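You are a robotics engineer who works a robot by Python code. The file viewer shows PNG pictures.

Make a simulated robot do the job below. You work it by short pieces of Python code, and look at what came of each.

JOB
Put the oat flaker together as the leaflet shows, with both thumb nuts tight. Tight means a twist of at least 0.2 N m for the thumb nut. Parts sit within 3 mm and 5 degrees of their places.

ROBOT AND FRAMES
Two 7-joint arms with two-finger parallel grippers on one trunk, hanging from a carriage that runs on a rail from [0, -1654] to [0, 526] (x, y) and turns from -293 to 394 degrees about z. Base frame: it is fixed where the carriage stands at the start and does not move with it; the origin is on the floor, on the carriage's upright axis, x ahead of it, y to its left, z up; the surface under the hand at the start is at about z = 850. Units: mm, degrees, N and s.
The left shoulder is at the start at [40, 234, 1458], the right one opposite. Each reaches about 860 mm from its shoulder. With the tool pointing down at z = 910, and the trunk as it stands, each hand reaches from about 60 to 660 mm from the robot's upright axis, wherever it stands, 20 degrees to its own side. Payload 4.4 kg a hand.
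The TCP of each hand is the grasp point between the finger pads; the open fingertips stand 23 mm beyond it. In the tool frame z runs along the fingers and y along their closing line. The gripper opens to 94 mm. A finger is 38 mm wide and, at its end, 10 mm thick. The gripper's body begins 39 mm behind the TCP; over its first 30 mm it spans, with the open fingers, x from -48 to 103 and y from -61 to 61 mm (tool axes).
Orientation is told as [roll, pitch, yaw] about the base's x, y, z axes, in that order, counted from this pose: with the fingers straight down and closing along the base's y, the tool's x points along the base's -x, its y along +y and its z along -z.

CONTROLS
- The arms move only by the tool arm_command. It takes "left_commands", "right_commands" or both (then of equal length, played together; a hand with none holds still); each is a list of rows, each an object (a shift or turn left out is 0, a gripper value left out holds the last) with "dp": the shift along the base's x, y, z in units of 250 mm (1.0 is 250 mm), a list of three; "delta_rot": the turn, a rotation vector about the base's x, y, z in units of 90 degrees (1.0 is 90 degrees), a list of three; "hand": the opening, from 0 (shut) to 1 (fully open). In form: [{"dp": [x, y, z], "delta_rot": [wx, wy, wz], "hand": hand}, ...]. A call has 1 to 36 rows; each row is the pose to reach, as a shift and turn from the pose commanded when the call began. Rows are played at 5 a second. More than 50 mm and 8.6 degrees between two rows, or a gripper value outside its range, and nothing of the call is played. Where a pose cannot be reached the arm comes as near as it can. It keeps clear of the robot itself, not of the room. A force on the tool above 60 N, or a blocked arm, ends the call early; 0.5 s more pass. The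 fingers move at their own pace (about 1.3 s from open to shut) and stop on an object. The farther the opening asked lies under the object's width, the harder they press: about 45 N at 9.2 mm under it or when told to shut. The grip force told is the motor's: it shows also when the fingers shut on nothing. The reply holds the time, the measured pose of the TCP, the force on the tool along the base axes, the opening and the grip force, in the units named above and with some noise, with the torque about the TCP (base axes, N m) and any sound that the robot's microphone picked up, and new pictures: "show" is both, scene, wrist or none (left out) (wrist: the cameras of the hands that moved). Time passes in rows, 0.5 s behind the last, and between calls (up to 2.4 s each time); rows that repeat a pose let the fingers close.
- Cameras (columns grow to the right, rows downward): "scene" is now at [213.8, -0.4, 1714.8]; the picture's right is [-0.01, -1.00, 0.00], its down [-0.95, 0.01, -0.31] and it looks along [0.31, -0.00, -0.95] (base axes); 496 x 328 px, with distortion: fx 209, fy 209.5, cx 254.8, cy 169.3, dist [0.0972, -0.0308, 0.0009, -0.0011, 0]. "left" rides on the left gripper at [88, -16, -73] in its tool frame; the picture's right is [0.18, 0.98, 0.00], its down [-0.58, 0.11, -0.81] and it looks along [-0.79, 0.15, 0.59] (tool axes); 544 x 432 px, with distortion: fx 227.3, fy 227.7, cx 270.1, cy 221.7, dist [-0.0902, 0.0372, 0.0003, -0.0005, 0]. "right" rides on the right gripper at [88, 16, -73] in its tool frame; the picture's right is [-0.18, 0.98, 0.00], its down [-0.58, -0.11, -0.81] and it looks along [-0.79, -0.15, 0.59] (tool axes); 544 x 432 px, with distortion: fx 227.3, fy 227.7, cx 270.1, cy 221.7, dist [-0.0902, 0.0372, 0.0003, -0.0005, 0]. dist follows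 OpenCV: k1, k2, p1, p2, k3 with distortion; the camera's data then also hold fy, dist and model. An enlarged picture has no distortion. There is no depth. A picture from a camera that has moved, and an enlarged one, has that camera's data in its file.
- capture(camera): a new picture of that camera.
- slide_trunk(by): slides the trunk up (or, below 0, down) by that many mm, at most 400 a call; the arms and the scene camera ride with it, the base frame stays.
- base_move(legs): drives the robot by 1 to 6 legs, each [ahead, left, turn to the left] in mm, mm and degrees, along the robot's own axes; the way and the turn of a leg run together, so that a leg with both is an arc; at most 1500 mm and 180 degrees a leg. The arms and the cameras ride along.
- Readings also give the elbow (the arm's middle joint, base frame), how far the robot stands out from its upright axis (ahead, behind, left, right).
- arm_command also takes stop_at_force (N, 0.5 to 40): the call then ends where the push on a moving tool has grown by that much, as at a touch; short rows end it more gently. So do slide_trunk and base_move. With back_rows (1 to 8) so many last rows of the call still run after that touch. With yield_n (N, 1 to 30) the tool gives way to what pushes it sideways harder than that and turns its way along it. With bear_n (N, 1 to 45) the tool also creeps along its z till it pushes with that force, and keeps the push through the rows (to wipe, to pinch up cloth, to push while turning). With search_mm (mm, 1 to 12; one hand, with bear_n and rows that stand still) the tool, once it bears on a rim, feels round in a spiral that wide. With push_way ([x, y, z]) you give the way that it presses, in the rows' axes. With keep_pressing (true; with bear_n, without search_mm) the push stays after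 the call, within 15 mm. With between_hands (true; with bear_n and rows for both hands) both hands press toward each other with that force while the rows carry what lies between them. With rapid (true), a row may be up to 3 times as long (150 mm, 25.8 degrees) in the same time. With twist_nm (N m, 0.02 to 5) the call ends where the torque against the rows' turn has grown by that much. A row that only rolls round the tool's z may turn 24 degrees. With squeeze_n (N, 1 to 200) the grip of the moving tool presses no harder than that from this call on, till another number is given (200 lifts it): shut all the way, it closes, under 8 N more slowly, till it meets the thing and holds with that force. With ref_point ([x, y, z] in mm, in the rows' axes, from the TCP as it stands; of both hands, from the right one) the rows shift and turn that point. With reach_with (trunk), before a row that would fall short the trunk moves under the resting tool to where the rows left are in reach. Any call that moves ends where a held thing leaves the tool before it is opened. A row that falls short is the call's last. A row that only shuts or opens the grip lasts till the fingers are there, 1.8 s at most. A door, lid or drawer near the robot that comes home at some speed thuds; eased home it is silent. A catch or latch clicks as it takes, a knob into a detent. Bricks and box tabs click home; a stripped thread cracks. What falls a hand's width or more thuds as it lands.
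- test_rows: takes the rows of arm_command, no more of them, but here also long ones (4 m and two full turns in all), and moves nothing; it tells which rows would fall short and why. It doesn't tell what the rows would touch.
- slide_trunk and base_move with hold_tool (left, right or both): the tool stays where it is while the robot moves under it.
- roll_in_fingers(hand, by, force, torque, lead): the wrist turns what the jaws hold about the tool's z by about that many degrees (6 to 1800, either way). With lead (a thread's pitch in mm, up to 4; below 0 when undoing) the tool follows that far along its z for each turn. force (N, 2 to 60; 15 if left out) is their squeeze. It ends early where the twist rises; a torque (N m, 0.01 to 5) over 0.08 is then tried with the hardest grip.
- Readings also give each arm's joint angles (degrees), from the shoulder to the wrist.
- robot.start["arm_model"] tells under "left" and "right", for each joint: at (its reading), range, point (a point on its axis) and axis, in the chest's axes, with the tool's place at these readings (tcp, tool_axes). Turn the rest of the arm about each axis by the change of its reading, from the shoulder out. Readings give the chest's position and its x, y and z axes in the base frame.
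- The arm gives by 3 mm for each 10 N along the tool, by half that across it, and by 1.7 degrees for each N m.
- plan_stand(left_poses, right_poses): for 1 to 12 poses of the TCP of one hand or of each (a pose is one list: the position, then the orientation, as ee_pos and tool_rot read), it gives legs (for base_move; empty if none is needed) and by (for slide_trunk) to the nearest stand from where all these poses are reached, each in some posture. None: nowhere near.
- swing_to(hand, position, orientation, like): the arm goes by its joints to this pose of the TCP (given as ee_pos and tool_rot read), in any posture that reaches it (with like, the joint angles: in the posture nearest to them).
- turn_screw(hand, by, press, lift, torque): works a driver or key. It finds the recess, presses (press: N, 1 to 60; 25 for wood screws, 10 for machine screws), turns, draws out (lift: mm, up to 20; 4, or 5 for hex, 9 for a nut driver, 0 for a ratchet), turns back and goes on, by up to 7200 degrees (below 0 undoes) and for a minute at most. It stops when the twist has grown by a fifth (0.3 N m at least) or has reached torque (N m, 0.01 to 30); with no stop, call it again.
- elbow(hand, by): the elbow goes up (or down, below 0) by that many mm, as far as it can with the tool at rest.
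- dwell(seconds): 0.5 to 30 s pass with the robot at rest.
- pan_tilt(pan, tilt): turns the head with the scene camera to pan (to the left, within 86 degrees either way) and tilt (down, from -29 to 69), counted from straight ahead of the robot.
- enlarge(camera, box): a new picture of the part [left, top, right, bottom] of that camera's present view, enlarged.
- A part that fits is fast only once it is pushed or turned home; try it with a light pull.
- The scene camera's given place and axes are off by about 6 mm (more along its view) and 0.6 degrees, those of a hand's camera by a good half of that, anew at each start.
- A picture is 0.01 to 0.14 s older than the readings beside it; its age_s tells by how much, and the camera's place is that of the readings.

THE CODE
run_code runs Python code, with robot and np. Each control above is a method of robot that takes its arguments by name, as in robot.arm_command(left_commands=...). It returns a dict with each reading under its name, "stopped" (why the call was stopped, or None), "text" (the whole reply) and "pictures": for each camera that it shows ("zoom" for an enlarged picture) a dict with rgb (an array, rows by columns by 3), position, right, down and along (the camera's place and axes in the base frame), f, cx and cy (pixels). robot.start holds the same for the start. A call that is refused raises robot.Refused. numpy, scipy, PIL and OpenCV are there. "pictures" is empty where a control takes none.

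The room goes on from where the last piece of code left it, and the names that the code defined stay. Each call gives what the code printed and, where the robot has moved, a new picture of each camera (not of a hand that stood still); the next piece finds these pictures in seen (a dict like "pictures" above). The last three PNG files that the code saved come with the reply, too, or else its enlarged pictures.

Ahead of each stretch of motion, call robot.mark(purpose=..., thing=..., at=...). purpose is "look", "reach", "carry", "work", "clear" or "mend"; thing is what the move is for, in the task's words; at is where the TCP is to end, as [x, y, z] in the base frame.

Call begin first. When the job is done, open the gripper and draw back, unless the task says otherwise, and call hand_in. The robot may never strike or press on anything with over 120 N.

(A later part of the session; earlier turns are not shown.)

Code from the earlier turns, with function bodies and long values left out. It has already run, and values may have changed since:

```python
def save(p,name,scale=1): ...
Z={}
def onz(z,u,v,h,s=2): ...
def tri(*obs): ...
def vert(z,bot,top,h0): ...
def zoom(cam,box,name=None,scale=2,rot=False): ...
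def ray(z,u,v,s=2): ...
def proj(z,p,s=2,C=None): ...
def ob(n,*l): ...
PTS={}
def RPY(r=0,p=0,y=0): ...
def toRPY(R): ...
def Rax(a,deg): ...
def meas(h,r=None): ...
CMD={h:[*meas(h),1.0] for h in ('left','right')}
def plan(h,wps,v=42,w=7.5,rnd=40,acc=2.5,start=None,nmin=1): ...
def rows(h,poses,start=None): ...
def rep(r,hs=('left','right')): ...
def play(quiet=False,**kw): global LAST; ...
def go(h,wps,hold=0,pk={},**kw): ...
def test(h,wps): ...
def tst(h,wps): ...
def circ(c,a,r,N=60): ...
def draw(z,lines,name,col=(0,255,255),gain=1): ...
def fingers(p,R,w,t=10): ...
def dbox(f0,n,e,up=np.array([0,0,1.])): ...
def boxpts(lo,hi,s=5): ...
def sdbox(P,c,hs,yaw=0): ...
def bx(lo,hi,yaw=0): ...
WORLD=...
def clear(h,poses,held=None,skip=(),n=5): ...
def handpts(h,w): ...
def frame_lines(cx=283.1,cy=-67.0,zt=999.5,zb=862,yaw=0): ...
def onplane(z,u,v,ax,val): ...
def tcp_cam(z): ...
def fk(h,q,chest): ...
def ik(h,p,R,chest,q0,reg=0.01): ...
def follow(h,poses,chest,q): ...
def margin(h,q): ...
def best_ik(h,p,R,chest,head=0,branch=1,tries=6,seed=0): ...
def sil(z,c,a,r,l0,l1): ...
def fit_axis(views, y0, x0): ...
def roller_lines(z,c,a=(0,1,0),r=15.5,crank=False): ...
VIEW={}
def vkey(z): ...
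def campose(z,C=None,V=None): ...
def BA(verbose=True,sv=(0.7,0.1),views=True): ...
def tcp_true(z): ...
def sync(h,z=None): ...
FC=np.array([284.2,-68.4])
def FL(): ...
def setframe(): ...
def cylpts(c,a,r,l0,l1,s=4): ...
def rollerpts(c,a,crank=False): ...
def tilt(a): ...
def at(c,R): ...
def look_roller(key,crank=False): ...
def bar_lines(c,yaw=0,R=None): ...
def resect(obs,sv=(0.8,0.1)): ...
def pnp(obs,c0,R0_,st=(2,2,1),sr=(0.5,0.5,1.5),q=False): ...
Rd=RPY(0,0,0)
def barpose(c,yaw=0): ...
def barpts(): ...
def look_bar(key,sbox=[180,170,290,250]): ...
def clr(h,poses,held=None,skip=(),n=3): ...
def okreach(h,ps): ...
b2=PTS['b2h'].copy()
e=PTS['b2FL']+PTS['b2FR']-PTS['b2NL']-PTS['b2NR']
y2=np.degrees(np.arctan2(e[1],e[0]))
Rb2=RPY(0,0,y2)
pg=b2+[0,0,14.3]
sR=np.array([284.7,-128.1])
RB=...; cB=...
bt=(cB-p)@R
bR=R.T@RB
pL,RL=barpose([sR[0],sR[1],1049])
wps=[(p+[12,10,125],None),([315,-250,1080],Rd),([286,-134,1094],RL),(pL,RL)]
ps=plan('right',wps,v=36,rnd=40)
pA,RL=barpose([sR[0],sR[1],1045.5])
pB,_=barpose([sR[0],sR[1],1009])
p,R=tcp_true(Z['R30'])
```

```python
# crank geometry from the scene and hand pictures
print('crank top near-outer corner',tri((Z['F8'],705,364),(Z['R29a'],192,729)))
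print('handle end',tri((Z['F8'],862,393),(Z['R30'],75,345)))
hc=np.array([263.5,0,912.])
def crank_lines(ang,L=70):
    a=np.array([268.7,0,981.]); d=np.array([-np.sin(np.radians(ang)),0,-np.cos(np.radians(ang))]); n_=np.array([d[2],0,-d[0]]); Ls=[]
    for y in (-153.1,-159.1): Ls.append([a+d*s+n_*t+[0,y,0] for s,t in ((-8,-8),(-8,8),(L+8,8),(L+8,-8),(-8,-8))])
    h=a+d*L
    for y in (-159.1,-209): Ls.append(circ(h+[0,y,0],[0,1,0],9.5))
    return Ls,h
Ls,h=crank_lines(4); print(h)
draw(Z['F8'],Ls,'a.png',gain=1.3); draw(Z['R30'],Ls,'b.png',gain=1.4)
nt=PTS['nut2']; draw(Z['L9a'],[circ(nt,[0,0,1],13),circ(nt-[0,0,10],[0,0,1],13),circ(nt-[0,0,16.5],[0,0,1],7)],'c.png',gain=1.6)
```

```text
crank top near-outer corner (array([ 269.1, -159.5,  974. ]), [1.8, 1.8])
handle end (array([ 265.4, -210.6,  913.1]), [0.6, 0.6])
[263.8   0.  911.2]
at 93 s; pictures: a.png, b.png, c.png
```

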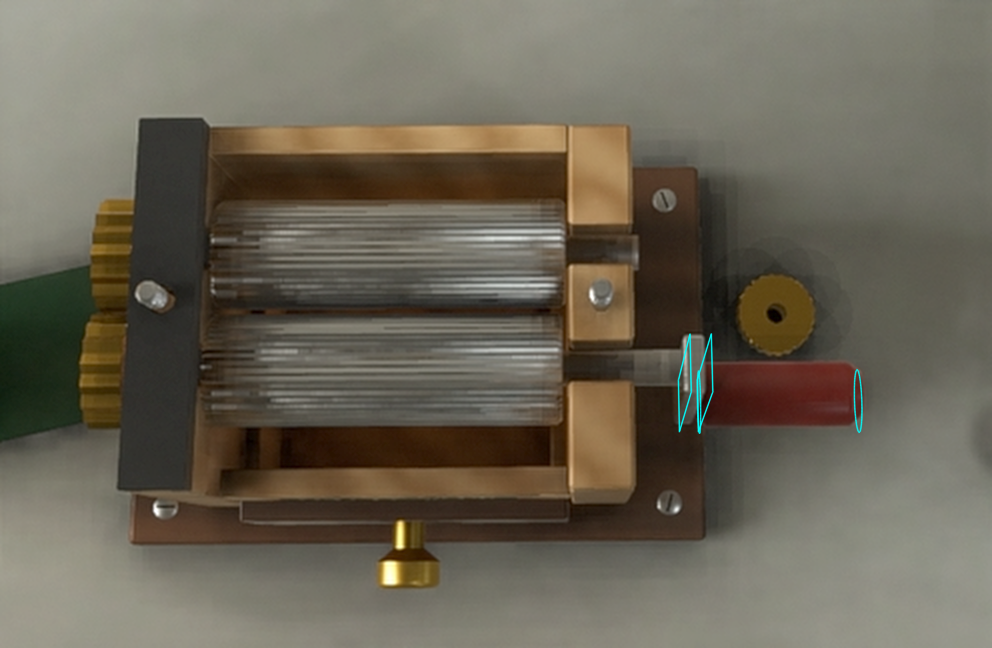

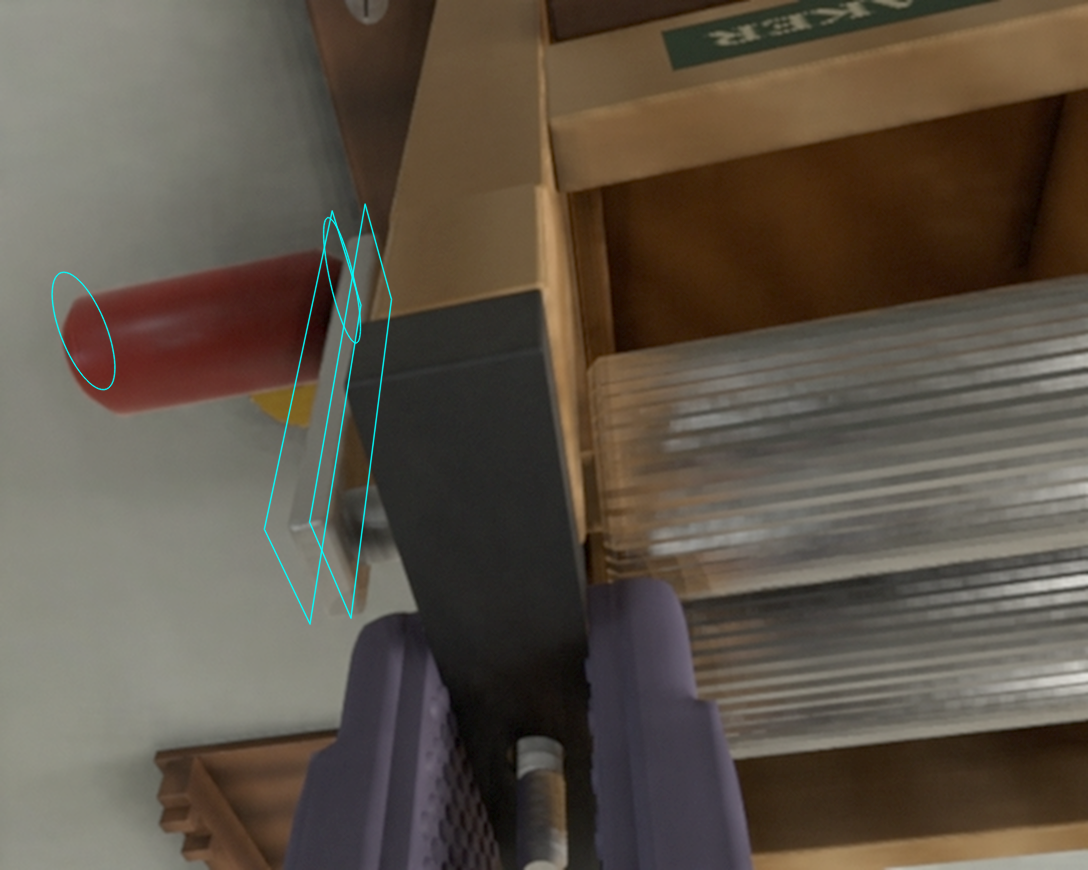

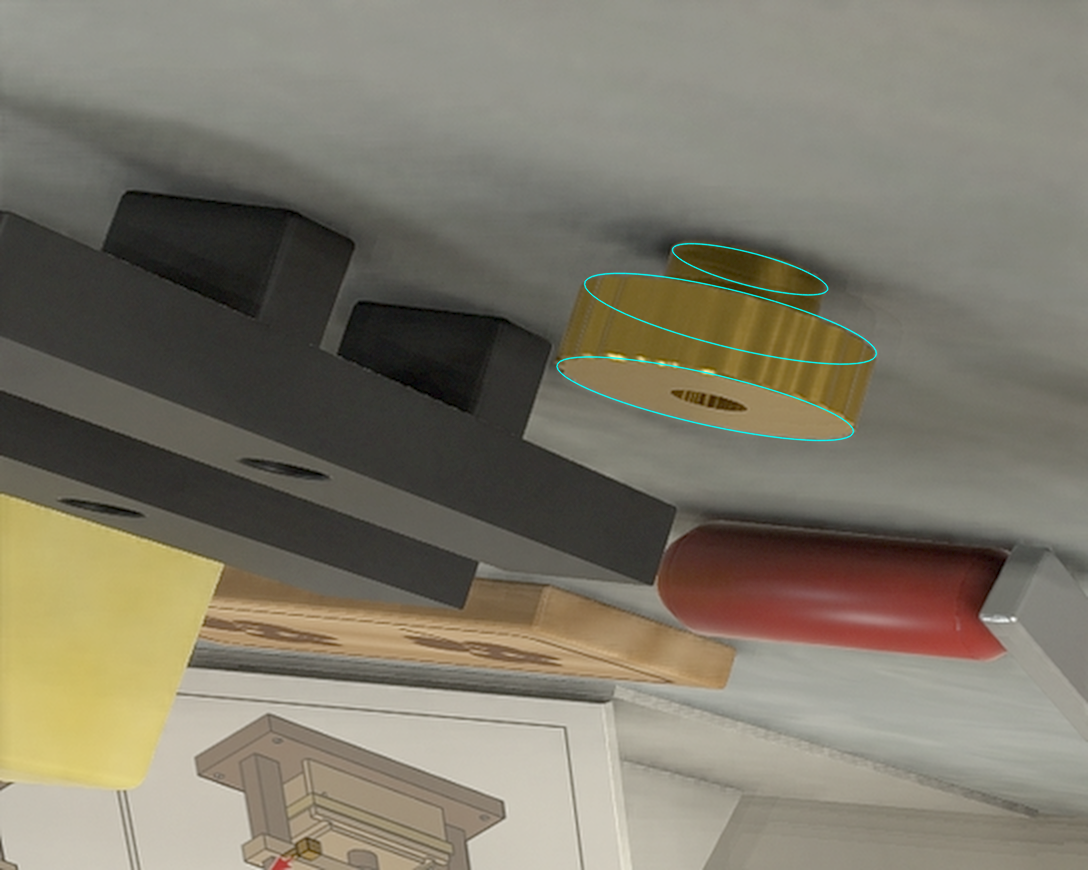

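```python
WORLD.pop('crank'); WORLD['barR']=bx([234.7,-136.8,1000],[334.7,-119.4,1012]); WORLD['carm']=bx([258,-158,903],[277,-152,989]); WORLD['handle']=bx([256.5,-210.5,901.5],[275.5,-157,920.5]); WORLD['axle']=bx([264,-153,976],[274,-136,986])
def handpts(h,w):
    cy=-16 if h=='left' else 16; H={}
    f=[]
    for s in (-1,1):
        for (x,y1,z0,z1) in ((19,10,0,23),(19,13,-29,0),(21,14.5,-39,-29)):
            q=boxpts([-x,w/2,z0],[x,w/2+y1,z1],2.5); q[:,1]*=s; f.append(q)
    H['fingers']=np.vstack(f)
    H['rail']=boxpts([-23,-52,-59],[23,52,-39],4); H['body']=boxpts([-29,-52,-100],[29,52,-59],5); H['box']=boxpts([-48,-20,-100],[-25,20,-58],5)
    H['cam']=np.vstack([boxpts([76,cy-18,-100],[110,cy+18,-60],5),boxpts([30,-18,-112],[90,18,-85],6)])
    u=np.random.RandomState(0).randn(400,3); H['wrist']=np.vstack([u/np.linalg.norm(u,axis=1)[:,None]*58+[0,0,-162],cylpts([0,0,0],[0,0,1],42,-125,-100,6)])
    return H
HP=np.vstack(list(handpts('right',32).values())); n1=PTS['nut1']; res=[]
keys=['wallR','barR','carm','handle','axle','base']
for yw in range(-180,181,10):
  for be in (0,-10,-20,-30,10,20,30):
    for e in (-12,-8,0,8,12):
        R=RPY(0,0,yw)@Rax('y',be); p=n1+[0,0,-3]-R@np.array([e,0,19.5])
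        W=p+HP@R.T; ds=[sdbox(W,*WORLD[k]).min() for k in keys]; zc=W[:,2].min()-850
        res.append((round(min(min(ds),zc),1),yw,be,e,keys[int(np.argmin(ds))],round(zc,1)))
for be in (0,10,20,30):
    print(be,sorted([r_ for r_ in res if abs(r_[2])==be],reverse=True)[:8])
```

```text
0 [(np.float64(-0.7), 180, 0, -12, 'wallR', np.float64(10.3)), (np.float64(-0.7), 0, 0, 12, 'wallR', np.float64(10.3)), (np.float64(-0.7), -180, 0, -12, 'wallR', np.float64(10.3)), (np.float64(-2.0), 180, 0, -8, 'carm', np.float64(10.3)), (np.float64(-2.0), 0, 0, 8, 'carm', np.float64(10.3)), (np.float64(-2.0), -180, 0, -8, 'carm', np.float64(10.3)), (np.float64(-2.2), 150, 0, -12, 'wallR', np.float64(10.3)), (np.float64(-2.8), 180, 0, 0, 'axle', np.float64(10.3))]
10 [(np.float64(0.8), 140, -10, -12, 'base', np.float64(5.0)), (np.float64(-0.7), 180, -10, 0, 'wallR', np.float64(7.1)), (np.float64(-0.7), 180, -10, -8, 'wallR', np.float64(5.7)), (np.float64(-0.7), 180, -10, -12, 'wallR', np.float64(5.0)), (np.float64(-0.7), 150, -10, -12, 'base', np.float64(5.0)), (np.float64(-0.7), 0, 10, 12, 'wallR', np.float64(5.0)), (np.float64(-0.7), 0, 10, 8, 'wallR', np.float64(5.7)), (np.float64(-0.7), 0, 10, 0, 'wallR', np.float64(7.1))]
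20 [(np.float64(-0.1), 140, -20, -12, 'base', np.float64(-0.1)), (np.float64(-0.1), 130, -20, -12, 'handle', np.float64(-0.1)), (np.float64(-0.3), 130, -20, -8, 'handle', np.float64(1.3)), (np.float64(-0.4), 140, -20, -8, 'base', np.float64(1.3)), (np.float64(-0.5), 150, -20, -8, 'base', np.float64(1.3)), (np.float64(-0.7), 180, -20, 12, 'wallR', np.float64(8.1)), (np.float64(-0.7), 180, -20, 8, 'wallR', np.float64(6.8)), (np.float64(-0.7), 180, -20, 0, 'wallR', np.float64(4.0))]
30 [(np.float64(0.6), 140, -30, 0, 'base', np.float64(1.3)), (np.float64(0.1), 150, -30, 0, 'base', np.float64(1.3)), (np.float64(-0.5), 160, -30, 8, 'base', np.float64(5.3)), (np.float64(-0.7), 180, -30, 12, 'wallR', np.float64(7.3)), (np.float64(-0.7), 180, -30, 8, 'wallR', np.float64(5.3)), (np.float64(-0.7), 180, -30, 0, 'wallR', np.float64(1.3)), (np.float64(-0.7), -180, -30, 12, 'wallR', np.float64(7.3)), (np.float64(-0.7), -180, -30, 8, 'wallR', np.float64(5.3))]
at 93 s; pictures: none, as the robot has not moved
```

```python
def handpts(h,w):
    sg=-1 if h=='left' else 1; cy=16*sg; H={}
    f=[]
    for s in (-1,1):
        for (x,y1,z0,z1) in ((19,10,0,23),(19,13,-29,0),(21,14.5,-39,-29)):
            q=boxpts([-x,w/2,z0],[x,w/2+y1,z1],2.5); q[:,1]*=s; f.append(q)
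    H['fingers']=np.vstack(f)
    H['rail']=boxpts([-23,-52,-59],[23,52,-39],4); H['body']=boxpts([-28,-52,-100],[28,52,-59],5); H['box']=boxpts([-48,-20,-100],[-25,20,-58],5)
    H['cam']=np.vstack([boxpts([76,cy-18,-100],[110,cy+18,-60],5),boxpts([30,-10,-118],[62,10,-85],4)+[0,8*sg,0],boxpts([62,-10,-112],[85,10,-78],4)+[0,14*sg,0]])
    u=np.random.RandomState(0).randn(400,3); H['wrist']=np.vstack([u/np.linalg.norm(u,axis=1)[:,None]*58+[0,0,-162],cylpts([0,0,0],[0,0,1],42,-125,-100,6)])
    return H
res=[]
for lat in (8,12,16):
  w=26+2*lat+6; H=handpts('right',w)
  for yw in (-10,-5,0,5,10):
    for e in (0,6,10,13):
        R=RPY(0,0,yw); p=n1+[0,0,-3]-R@np.array([e,lat,19.5]); best=(99,)
        for dz in (0,30,60):
          for a,P in H.items():
            W=p+[0,0,dz]+P@R.T
            for k in keys:
                d=sdbox(W,*WORLD[k]).min()
                if d<best[0]: best=(round(float(d),1),a,k)
        res.append((best,lat,yw,e))
for r_ in sorted(res,reverse=True)[:12]: print(r_)
```

```text
((-0.5, 'fingers', 'base'), 16, 0, 13)
((-0.5, 'fingers', 'base'), 16, 0, 10)
((-0.5, 'fingers', 'base'), 12, 0, 13)
((-0.5, 'fingers', 'base'), 12, 0, 10)
((-0.5, 'fingers', 'base'), 8, 0, 13)
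((-0.5, 'fingers', 'base'), 8, 0, 10)
((-0.9, 'fingers', 'base'), 16, -5, 13)
((-0.9, 'fingers', 'base'), 12, -5, 13)
((-0.9, 'fingers', 'base'), 8, -5, 13)
((-0.9, 'body', 'carm'), 16, 0, 6)
((-1.1, 'fingers', 'base'), 16, -5, 10)
((-1.1, 'fingers', 'base'), 16, -10, 13)
at 93 s; pictures: none, as the robot has not moved
```

```python
p0=CMD['right'][0].copy(); R1=CMD['right'][1]
rel=[(p0,R1,32/94),(p0,R1,32/94)]
n2=PTS['nut2'].copy(); Rn2=RPY(0,0,85)
wps=[(p0+[0,0,52],R1,34),([285,-235,1068],RPY(0,0,30),38),(n2+[3,-4,110],RPY(0,0,78),42),(n2+[0,0,48],Rn2,42)]
psR=plan('right',wps,v=34,w=7,rnd=35,start=list(rel[-1])); print(len(psR))
hcn=(PTS['hh1']+PTS['hh2'])/2; e=PTS['hh1']-PTS['hh2']; hy=np.degrees(np.arctan2(-e[0],e[1])); print(hcn,hy,np.linalg.norm(e))
zl=zoom('left',[0,0,200,200]); sync('left',zl); print(CMD['left'][0])
Rh=RPY(0,0,hy); ph=np.array([hcn[0],hcn[1],917.])
psL=plan('left',[(ph+[2,12,70],Rh,76),(ph+[0,0,42],Rh,72)],v=18,rnd=30); print(len(psL))
a=clr('right',psR[2:]); b=clr('left',psL)
if a>6 and b>6 and okreach('right',rel+psR) and okreach('left',psL+[(ph,Rh,.7)]):
    robot.mark(purpose='clear',thing='second bar',at=psR[2][0].tolist())
    r=play(right=rel+psR[:3],quiet=True)
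    robot.mark(purpose='reach',thing='hopper and first thumb nut',at=ph.tolist())
    n=len(psR)-3; psL=[tuple(CMD['left'])]*max(0,n-len(psL))+psL
    r=play(right=psR[3:]+[psR[-1]]*2,left=psL+[psL[-1]]*2)
    Z['L31']=zoom('left',[100,0,460,290]); draw(Z['L31'],[PTS[k] for k in ('hh1','hh2','hpNR','hpNL','hpFR','hpFL','hbFR','hbFL','hbNL')],'a.png',gain=1.5)
    Z['R31']=zoom('right',[150,20,450,260]); draw(Z['R31'],[PTS[k] for k in ('nut1','nut2','fs3')]+[circ(n2,[0,0,1],13)],'b.png',gain=1.3)
    Z['F9']=zoom('scene',[196,182,292,246]); draw(Z['F9'],[],'c.png',gain=1.3)
```

```text
17
[276.7 102.4 854.8] 12.363490891350006 119.86732608508228
[289.7 203.  997.5]
10
[(('fingers', 'studR'), (20.5, 0)), (('fingers', 'barR'), (39.1, 0)), (('fingers', 'counter'), (42.3, 14))]
[(('fingers', 'hopper'), (15.8, 9)), (('rail', 'gears'), (30.6, 9)), (('fingers', 'gears'), (32.5, 9))]
every row is in reach
every row is in reach
t 98.9 stopped: None
left [277.3, 102.8, 959.4] [0.2, -0.1, 12.4] F [-0.4, 0.6, 0.8] T [-0.01, -0.01, -0.01] w 72.2 0.1 q [71.8, 53.0, -121.9, 133.6, -132.9, 67.4, -74.8] el [269.9, 394.7, 1267.9]
right [248.9, -274.1, 915.2] [0.0, 0.1, 85.0] F [0.6, -0.4, 0.1] T [-0.02, -0.03, 0.0] w 41.7 0.0 q [74.2, 31.2, -135.0, 128.9, -139.3, 62.7, -148.7] el [353.7, -530.1, 1248.1]
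  > left_mean force: [0.1, -0.05, 0.16]
  > right_mean force: [-0.11, 0.27, -0.14]
  > left joints allow a turn about the tool's z of: [110.0, -310.0]
  > right joints allow a turn about the tool's z of: [360.0, -30.0]
at 99 s; pictures: scene, right, left, a.png, b.png, c.png
```

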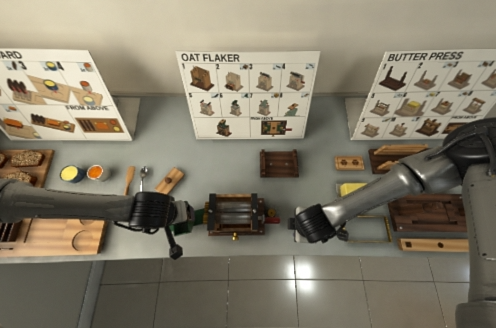

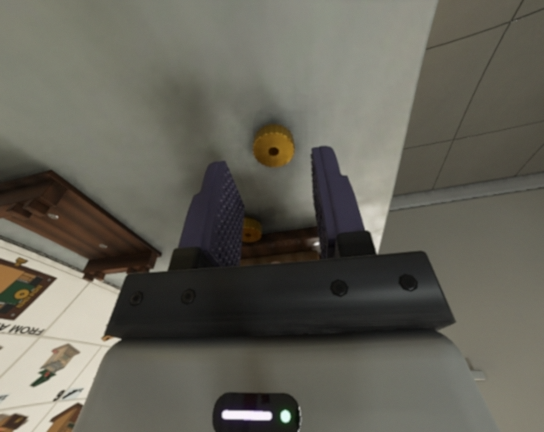

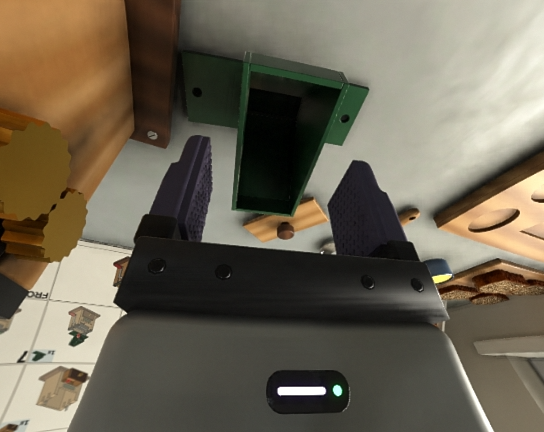

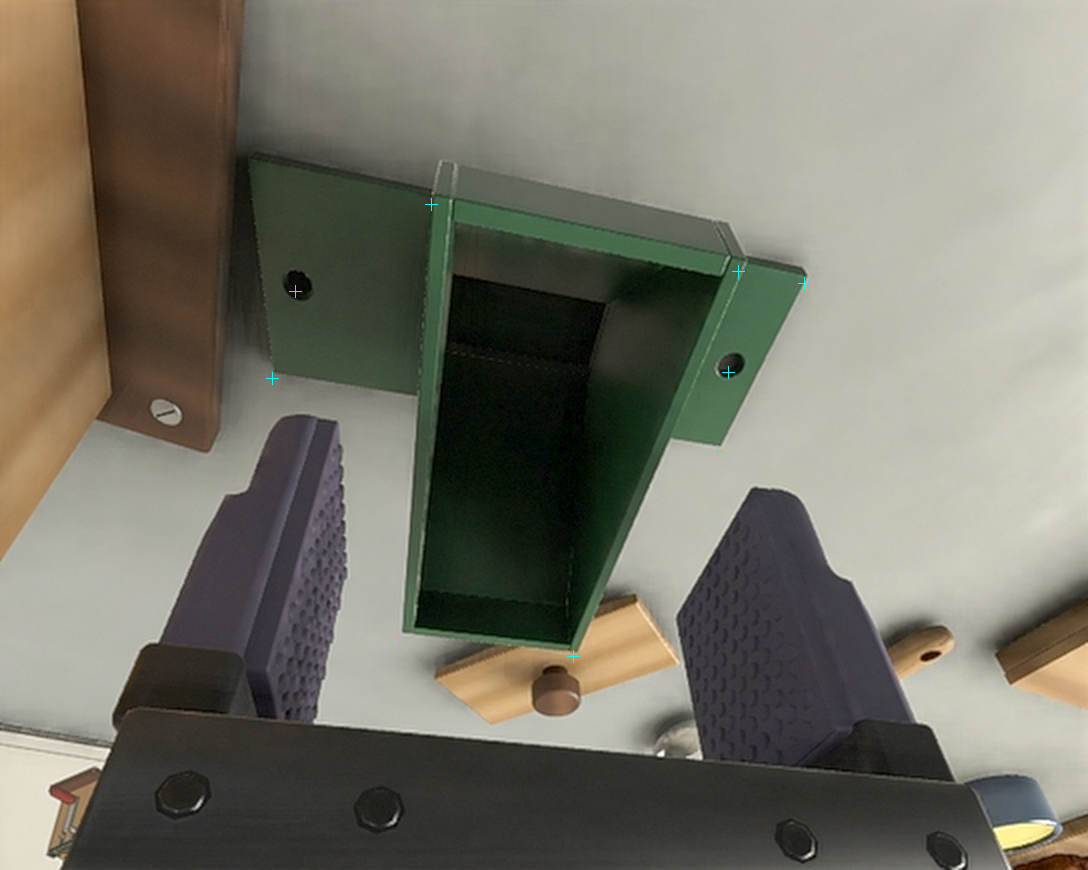

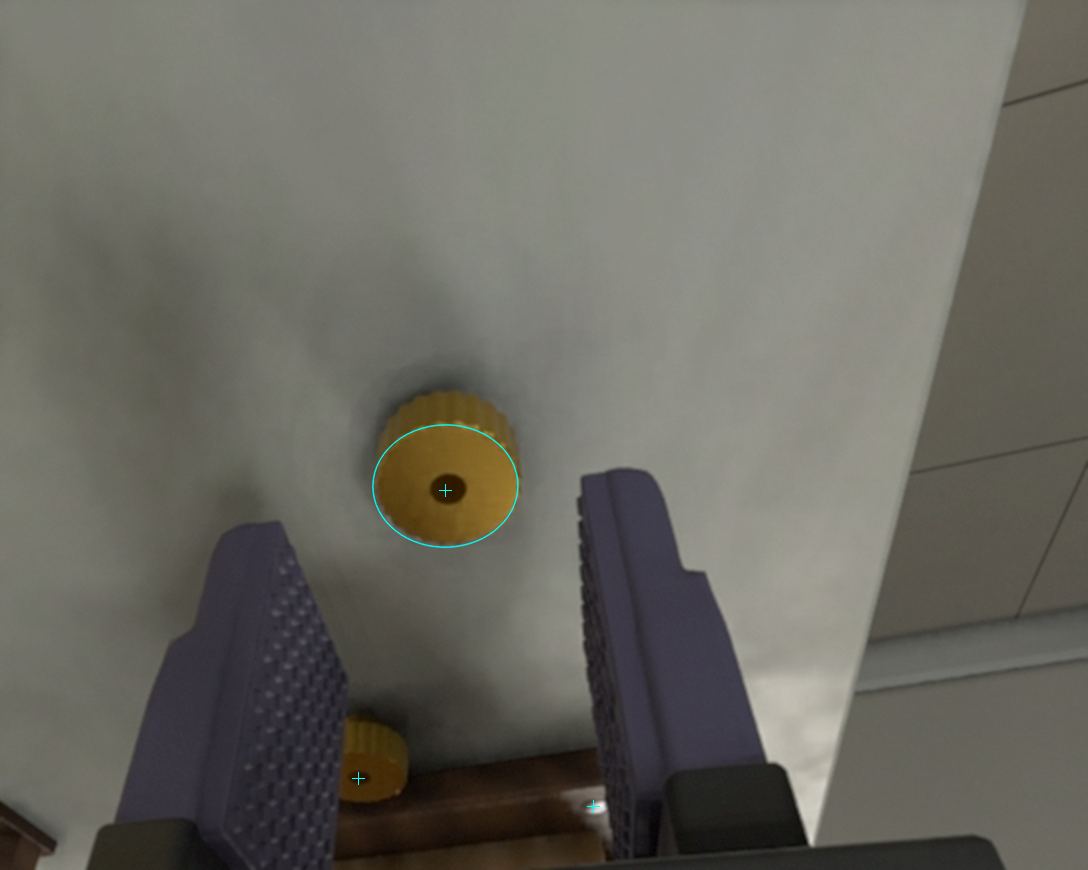

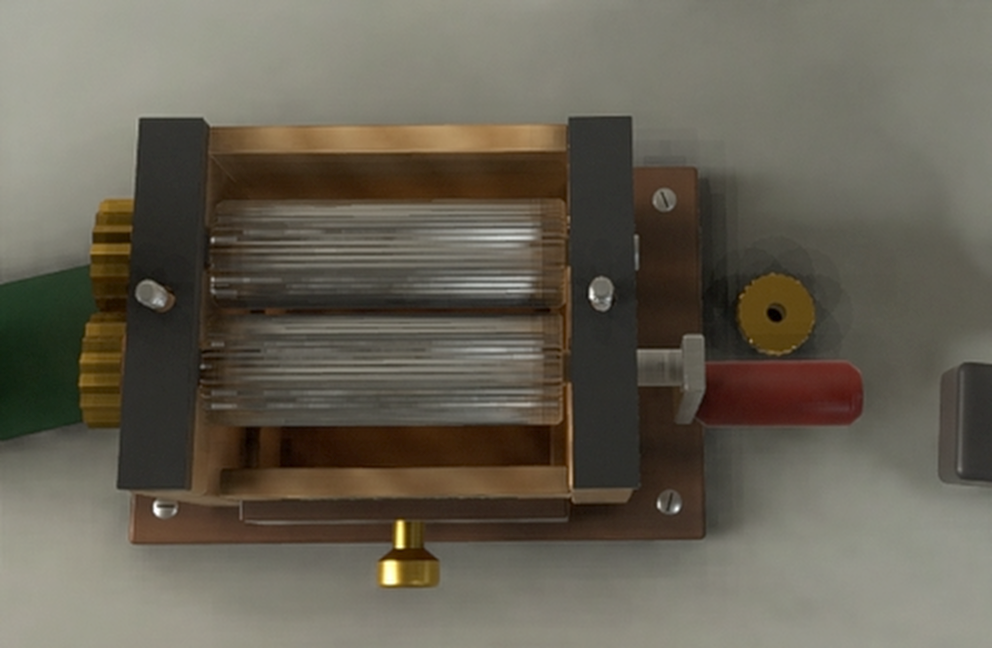

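```python
Z['L31a']=zoom('left',[170,35,380,225]); draw(Z['L31a'],[],'a.png',gain=1.6)
Z['L31b']=zoom('left',[235,185,340,255]); draw(Z['L31b'],[],'b.png',gain=1.1)
Z['lid3']=zoom('scene',[145,160,195,202]); draw(Z['lid3'],[],'c.png',gain=1.1)
```

```text
at 99 s; pictures: a.png, b.png, c.png
```

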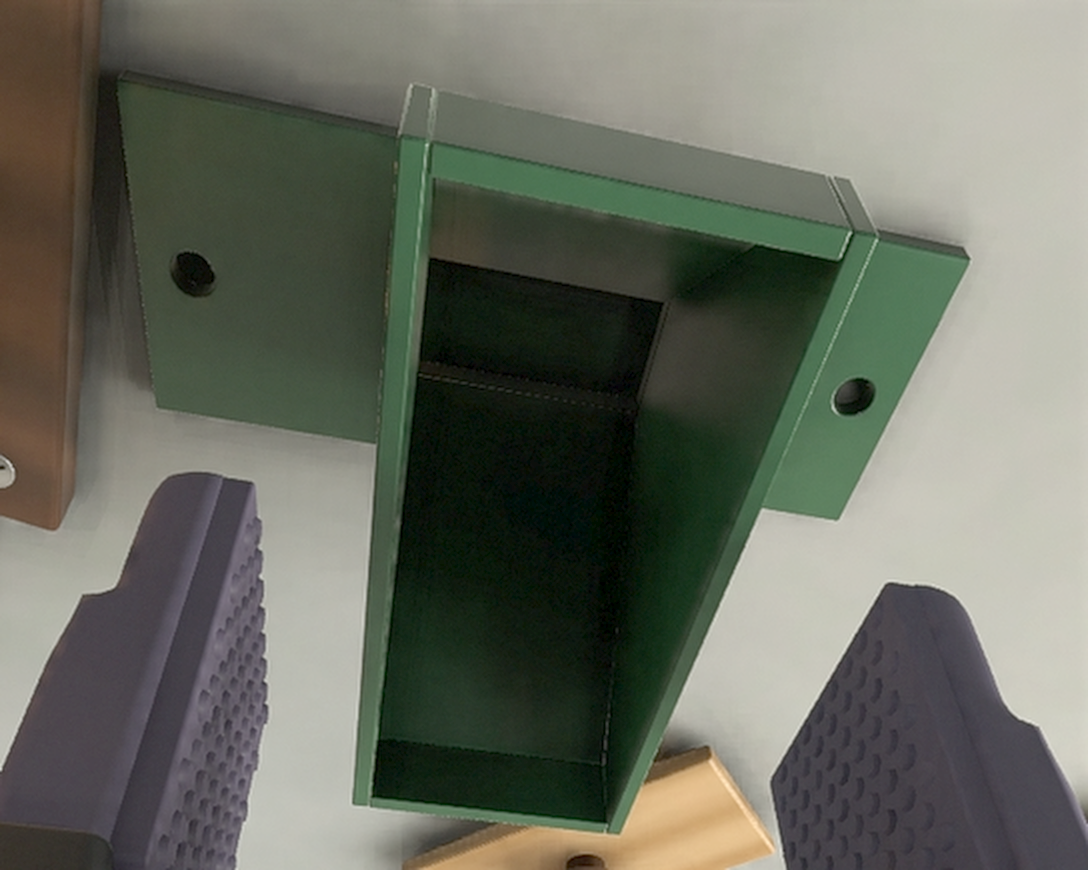

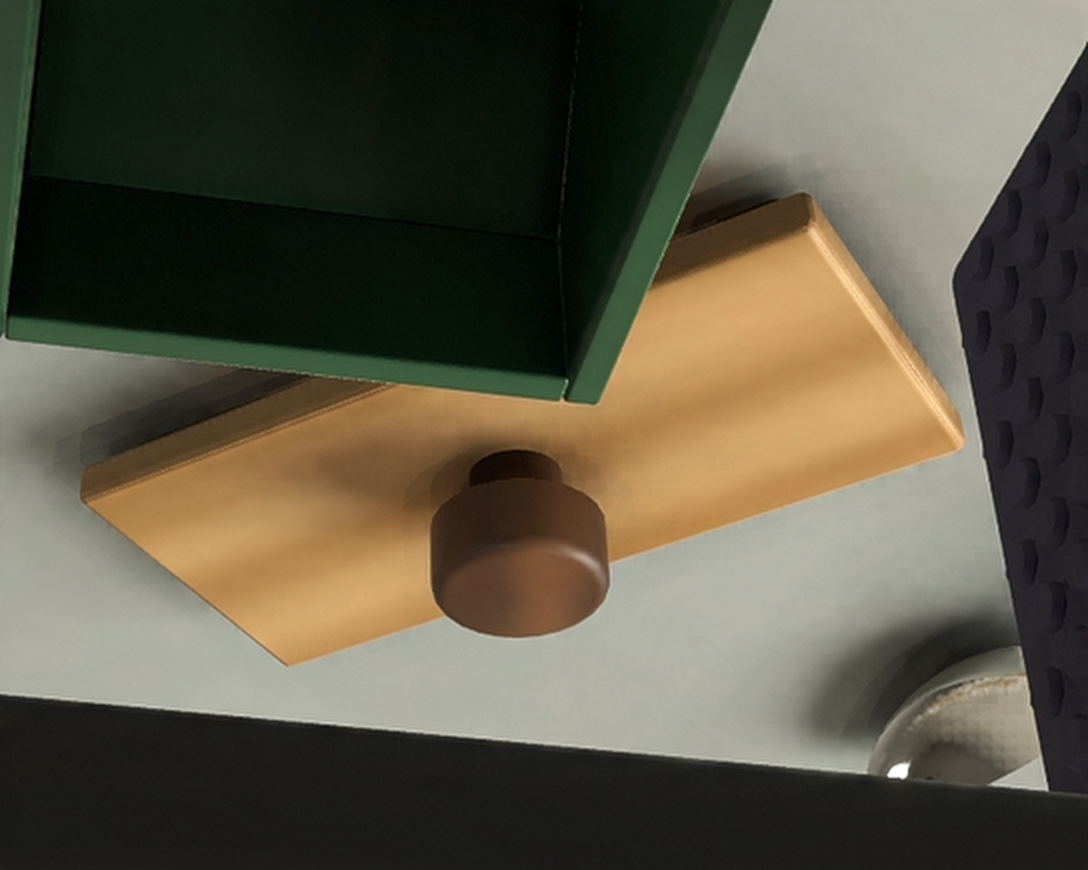

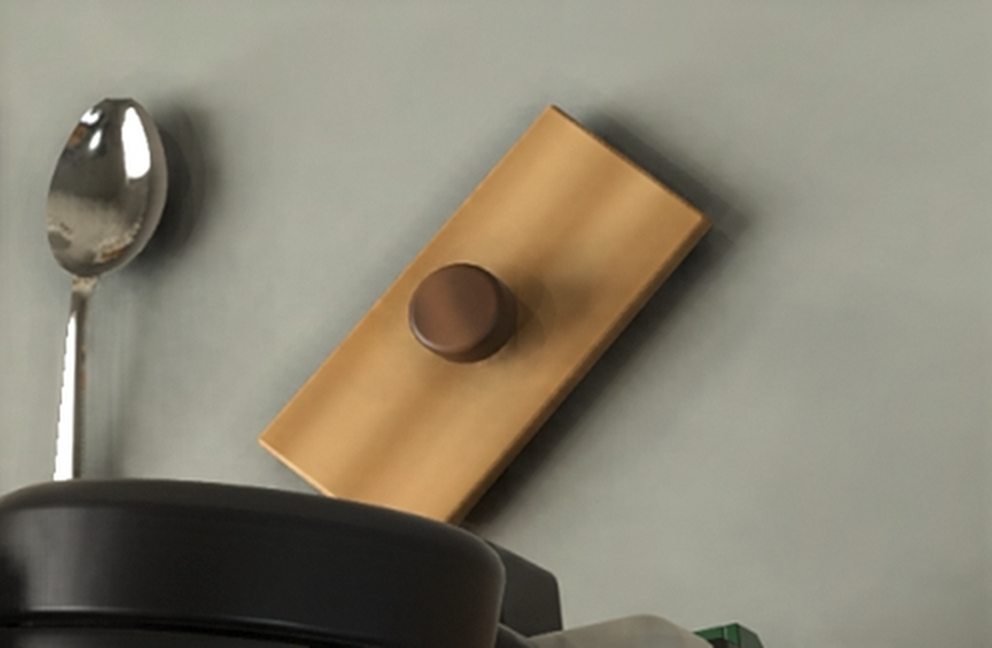

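```python
ob('hh2',('L31a',193,274)); ob('hh1',('L31a',853,396)); ob('hpNR',('L31a',398,137)); ob('hpNL',('L31a',877,237)); ob('hpFR',('L31a',353,804)); ob('hpFL',('L31a',621,833))
ob('hbFR',('L31a',156,407)); ob('hbFL',('L31a',837,519)); ob('hbNL',('L31a',970,259)); ob('fs1',('L31',166,412)); ob('fbTL',('L31',207,451))
ob('ldA',('lid3',552,107),('L31b',288,665),('drawer2',275,288)); ob('ldB',('lid3',707,221),('L31b',81,500),('drawer2',384,366)); ob('ldC',('L31b',811,225),('drawer2',195,604)); ob('ldD',('lid3',258,441),('L31b',964,446),('drawer2',81,520))
ob('ldK',('lid3',455,311),('L31b',521,589),('drawer2',222,430))
ob('nut2',('R31',448,489)); ob('nut1',('R31',358,777))
BA(['h','ld','nut','st'],views=False)
hcn=(PTS['hh1']+PTS['hh2'])/2; e=PTS['hh1']-PTS['hh2']; hy=np.degrees(np.arctan2(-e[0],e[1])); print(hcn,hy)
HM={k:(PTS[k]-hcn)@Rax('z',hy) for k in ('hh1','hh2','hpNR','hpNL','hpFR','hpFL','hbFR','hbFL','hbNL')}; print(HM)
for h,k in (('left','L31'),('right','R31')): CMD[h][0],CMD[h][1]=tcp_true(Z[k]); print(CMD[h][0],VIEW[vkey(Z[k])])
n2=PTS['nut2'].copy(); pn=n2+[0,0,17.5]; Rh=RPY(0,0,hy); ph=np.array([hcn[0],hcn[1],917.])
robot.mark(purpose='reach',thing='hopper and first thumb nut',at=ph.tolist())
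psL=plan('left',[(ph,Rh,62)],v=14,acc=1.5); psR=plan('right',[(pn,Rn2,38)],v=10,acc=1.5); n=max(len(psL),len(psR))+1
psL+=[psL[-1]]*(n-len(psL)); psR+=[psR[-1]]*(n-len(psR))
r=play(left=psL+[(ph,Rh,0.)]*2,right=psR+[(pn,Rn2,0.)]*2,squeeze_n=28)
Z['L32']=zoom('left',[150,60,410,270]); draw(Z['L32'],[PTS[k] for k in HM],'a.png',gain=1.6)
Z['R32']=zoom('right',[200,110,350,240]); draw(Z['R32'],[n2,circ(n2,[0,0,1],13)],'b.png',gain=1.4)
```

```text
hh2 [289.2  43.9 854.7] +- [0.4 0.3 0.5] [0.1 0.1 0.2 0.1 0.3 0.2 0.4 0.  0.2]
stL [ 284.5   -8.1 1031. ] +- [0.5 0.4 0.7] [0.1 0.1 0.1 0.2 0.1]
hpNR [232.7  68.8 925.8] +- [0.4 0.3 0.5] [0.2 0.3 0.1 0.6 0.3]
hpNL [222.9 114.7 925.5] +- [0.4 0.4 0.6] [0.3 0.1 0.1 0.2 0.2]
hbFR [316.   40.9 854.5] +- [0.4 0.3 0.5] [0.4 0.3 0.4 0.1]
nut1 [ 295.7 -188.2  866.8] +- [0.3 0.3 0.4] [0.1 0.3 0.2 0.2 0.  0.1 0.2 0.1 0.  0.2]
nut2 [ 247.9 -274.1  866.9] +- [0.4 0.3 0.5] [0.1 0.2 0.3 0.2 0.1 0.2 0.  0.2 0.1]
hh1 [263.5 160.9 854.9] +- [0.5 0.4 0.7] [0.1 0.1 0.2 0.  0.2]
hbNL [236.6 163.8 854.8] +- [0.5 0.5 0.7] [0.  0.2 0.1]
hpFR [329.9  89.7 925.2] +- [0.5 0.3 0.6] [0.  0.3 0.  0.2]
hpFL [320.1 136.2 924.8] +- [0.5 0.4 0.7] [0.1 0.3 0.2 0.4]
hbFL [286.9 175.  853.9] +- [0.5 0.4 1. ] [0.  0.2 0.1 0.1]
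stR [ 284.5 -128.  1028.8] +- [0.4 0.4 0.7] [0.5 0.2 0.1 0.1]
ldA [465.8 166.2 860.4] +- [0.7 0.5 1. ] [0.1 0.1 0.5]
ldB [437.2 126.7 860.8] +- [0.6 0.4 0.9] [0.3 0.1 0.2]
ldC [355.9 185.5 860.6] +- [0.7 0.6 1. ] [0.1 0.2]
ldD [384.7 225.4 860. ] +- [0.6 0.6 1. ] [0.1 0.  0.1]
ldK [410.8 176.  878. ] +- [0.6 0.5 0.9] [0.2 0.1 0.2]
tool [[-0.3, -0.1], [0.2, -0.0], [-0.4, -0.2], [0.1, -0.1], [0.3, -0.0], [0.5, -0.0], [0.2, 0.0], [-0.6, 0.6]] pad 1.27
scene [ 1.67  1.17 12.41 -0.52  0.41 -0.1 ] +- [1.09 1.38 0.85 0.11 0.08 0.06]
left [-3.64  1.64  0.27  0.04 -0.33  0.12] +- [0.26 0.3  0.49 0.08 0.08 0.06]
right [-1.51 -2.36  2.37 -0.1   0.19 -0.31] +- [0.29 0.31 0.45 0.09 0.08 0.07]
[276.3 102.4 854.8] 12.381254763336425
{'hh1': array([ 0. , 59.9,  0.1]), 'hh2': array([ -0. , -59.9,  -0.1]), 'hpNR': array([-49.8, -23.4,  71. ]), 'hpNL': array([-49.6,  23.5,  70.7]), 'hpFR': array([ 49.6, -23.9,  70.4]), 'hpFL': array([49.9, 23.7, 70. ]), 'hbFR': array([ 25.6, -68.5,  -0.3]), 'hbFL': array([25.9, 68.7, -0.9]), 'hbNL': array([-25.7,  68.5,   0. ])}
[276.6 103.3 959. ] [-0.6  0.9  0.2 -0.1 -0.   0.1]
[ 248.3 -273.   915.6] [-0.2  0.1  0.  -0.   0.  -0. ]
t 101.5 stopped: None
left [277.9, 101.8, 918.5] [0.2, -0.1, 12.3] F [0.5, -0.6, 1.5] T [-0.28, -0.15, 0.0] w 47.8 26.2 q [66.9, 50.5, -122.3, 127.7, -136.7, 64.1, -74.6] el [271.5, 383.6, 1244.3]
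right [247.7, -274.8, 884.3] [0.0, 0.2, 85.0] F [-0.4, -1.2, 1.3] T [0.05, -0.01, 0.02] w 25.1 27.3 q [70.7, 30.2, -135.7, 124.1, -141.6, 60.5, -149.1] el [349.0, -525.9, 1226.5]
  > left_mean force: [-0.05, 0.27, 0.29]
  > right_mean force: [-0.05, -0.19, -0.04]
  > left joints allow a turn about the tool's z of: [110.0, -310.0]
  > right joints allow a turn about the tool's z of: [360.0, -30.0]
at 102 s; pictures: scene, right, left, a.png, b.png
```

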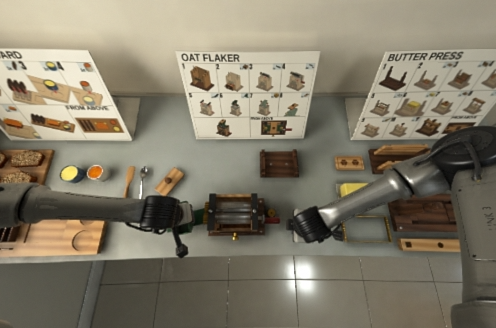

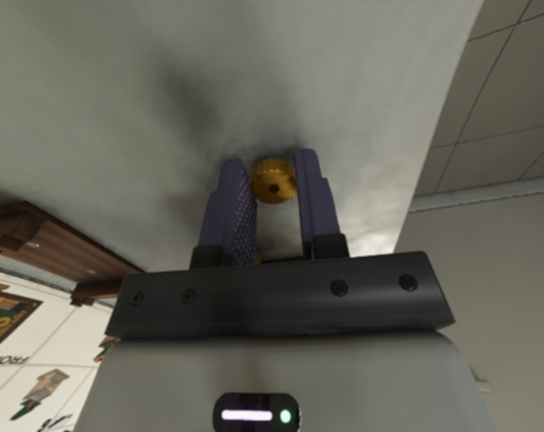

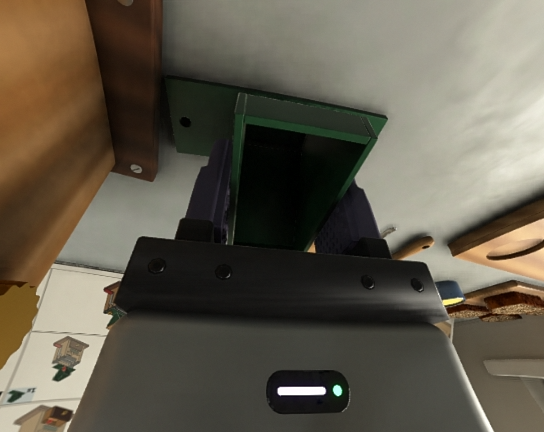

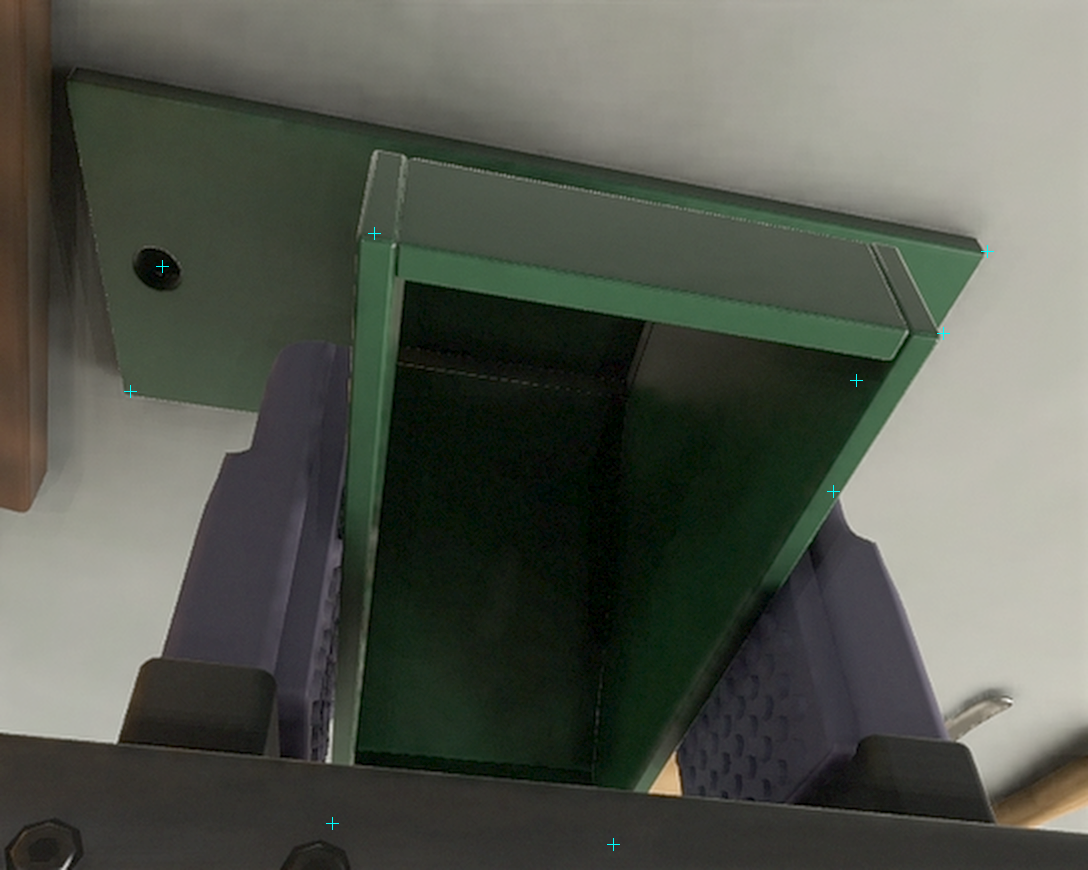

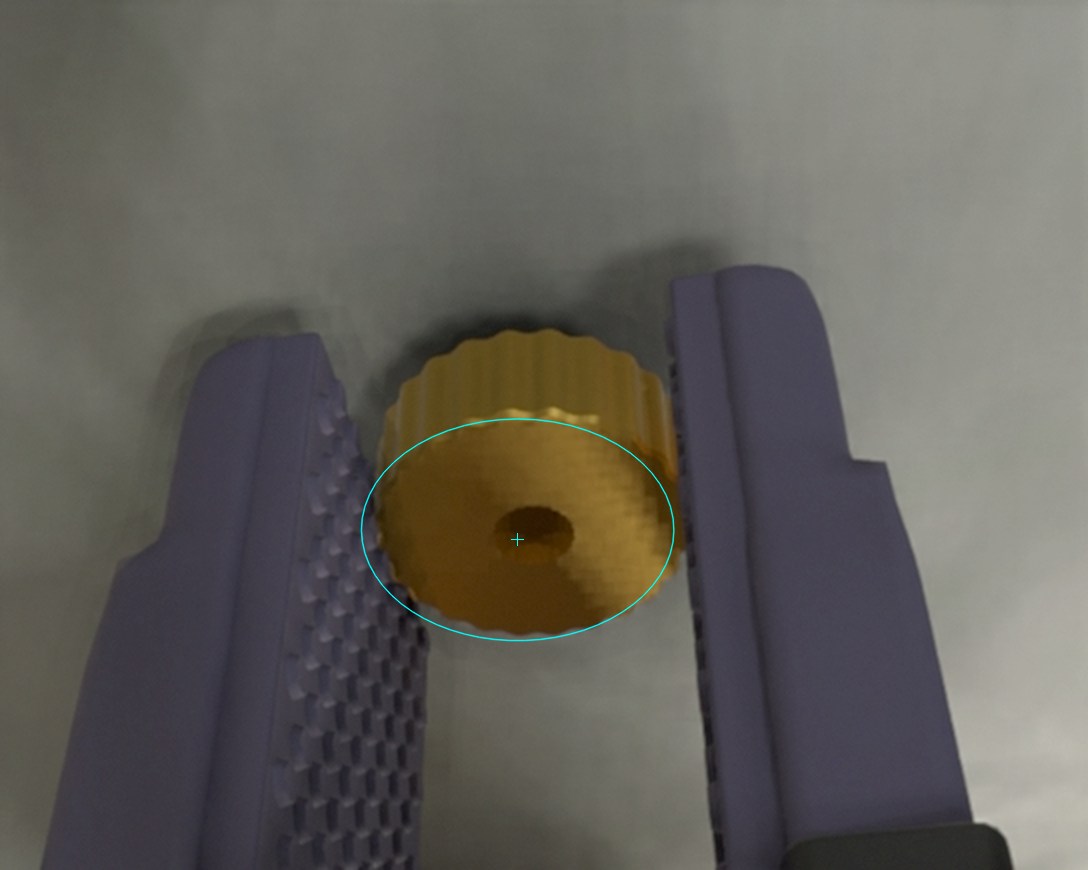

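```python
# nut's place in the right hand, while it still stands on the counter
p,R=tcp_true(Z['R32']); q=onz(Z['R32'],533,534,p[2]-17.5); nt_=(q-p)@R; print('nut top centre in tool',nt_, p)
robot.mark(purpose='carry',thing='hopper',at=[284.5,-68,1080])
r=robot.slide_trunk(by=120); LAST=r; rep(r); print([l for l in r['text'].split('\n') if l.startswith(('chest p','trunk'))])
Z['L33']=zoom('left',[150,60,410,270]); draw(Z['L33'],[],'a.png',gain=1.8)
Z['R33']=zoom('right',[200,110,350,240]); draw(Z['R33'],[],'b.png',gain=1.4)
```

```text
nut top centre in tool [-0.1  0.2 17.5] [ 246.6 -274.7  884.7]
t 103.5 stopped: None
left [277.4, 101.8, 1037.2] [0.2, -0.1, 12.3] F [-1.2, 0.8, -2.0] T [-0.01, -0.01, 0.0] w 47.8 25.6 q [67.4, 50.4, -122.8, 127.9, -136.7, 64.0, -74.2] el [271.2, 383.5, 1363.3]
right [248.2, -276.4, 1003.6] [0.0, 0.2, 85.0] F [-0.3, 0.0, 0.6] T [0.01, 0.03, 0.01] w 25.0 26.4 q [70.6, 30.5, -135.4, 124.4, -141.6, 60.8, -149.4] el [346.8, -525.9, 1346.7]
['trunk travel left (down, up): [-696.0, 74.0]', 'chest position: [0.3, -122.4, 1478.4]']
at 103 s; pictures: scene, right, left, a.png, b.png
```

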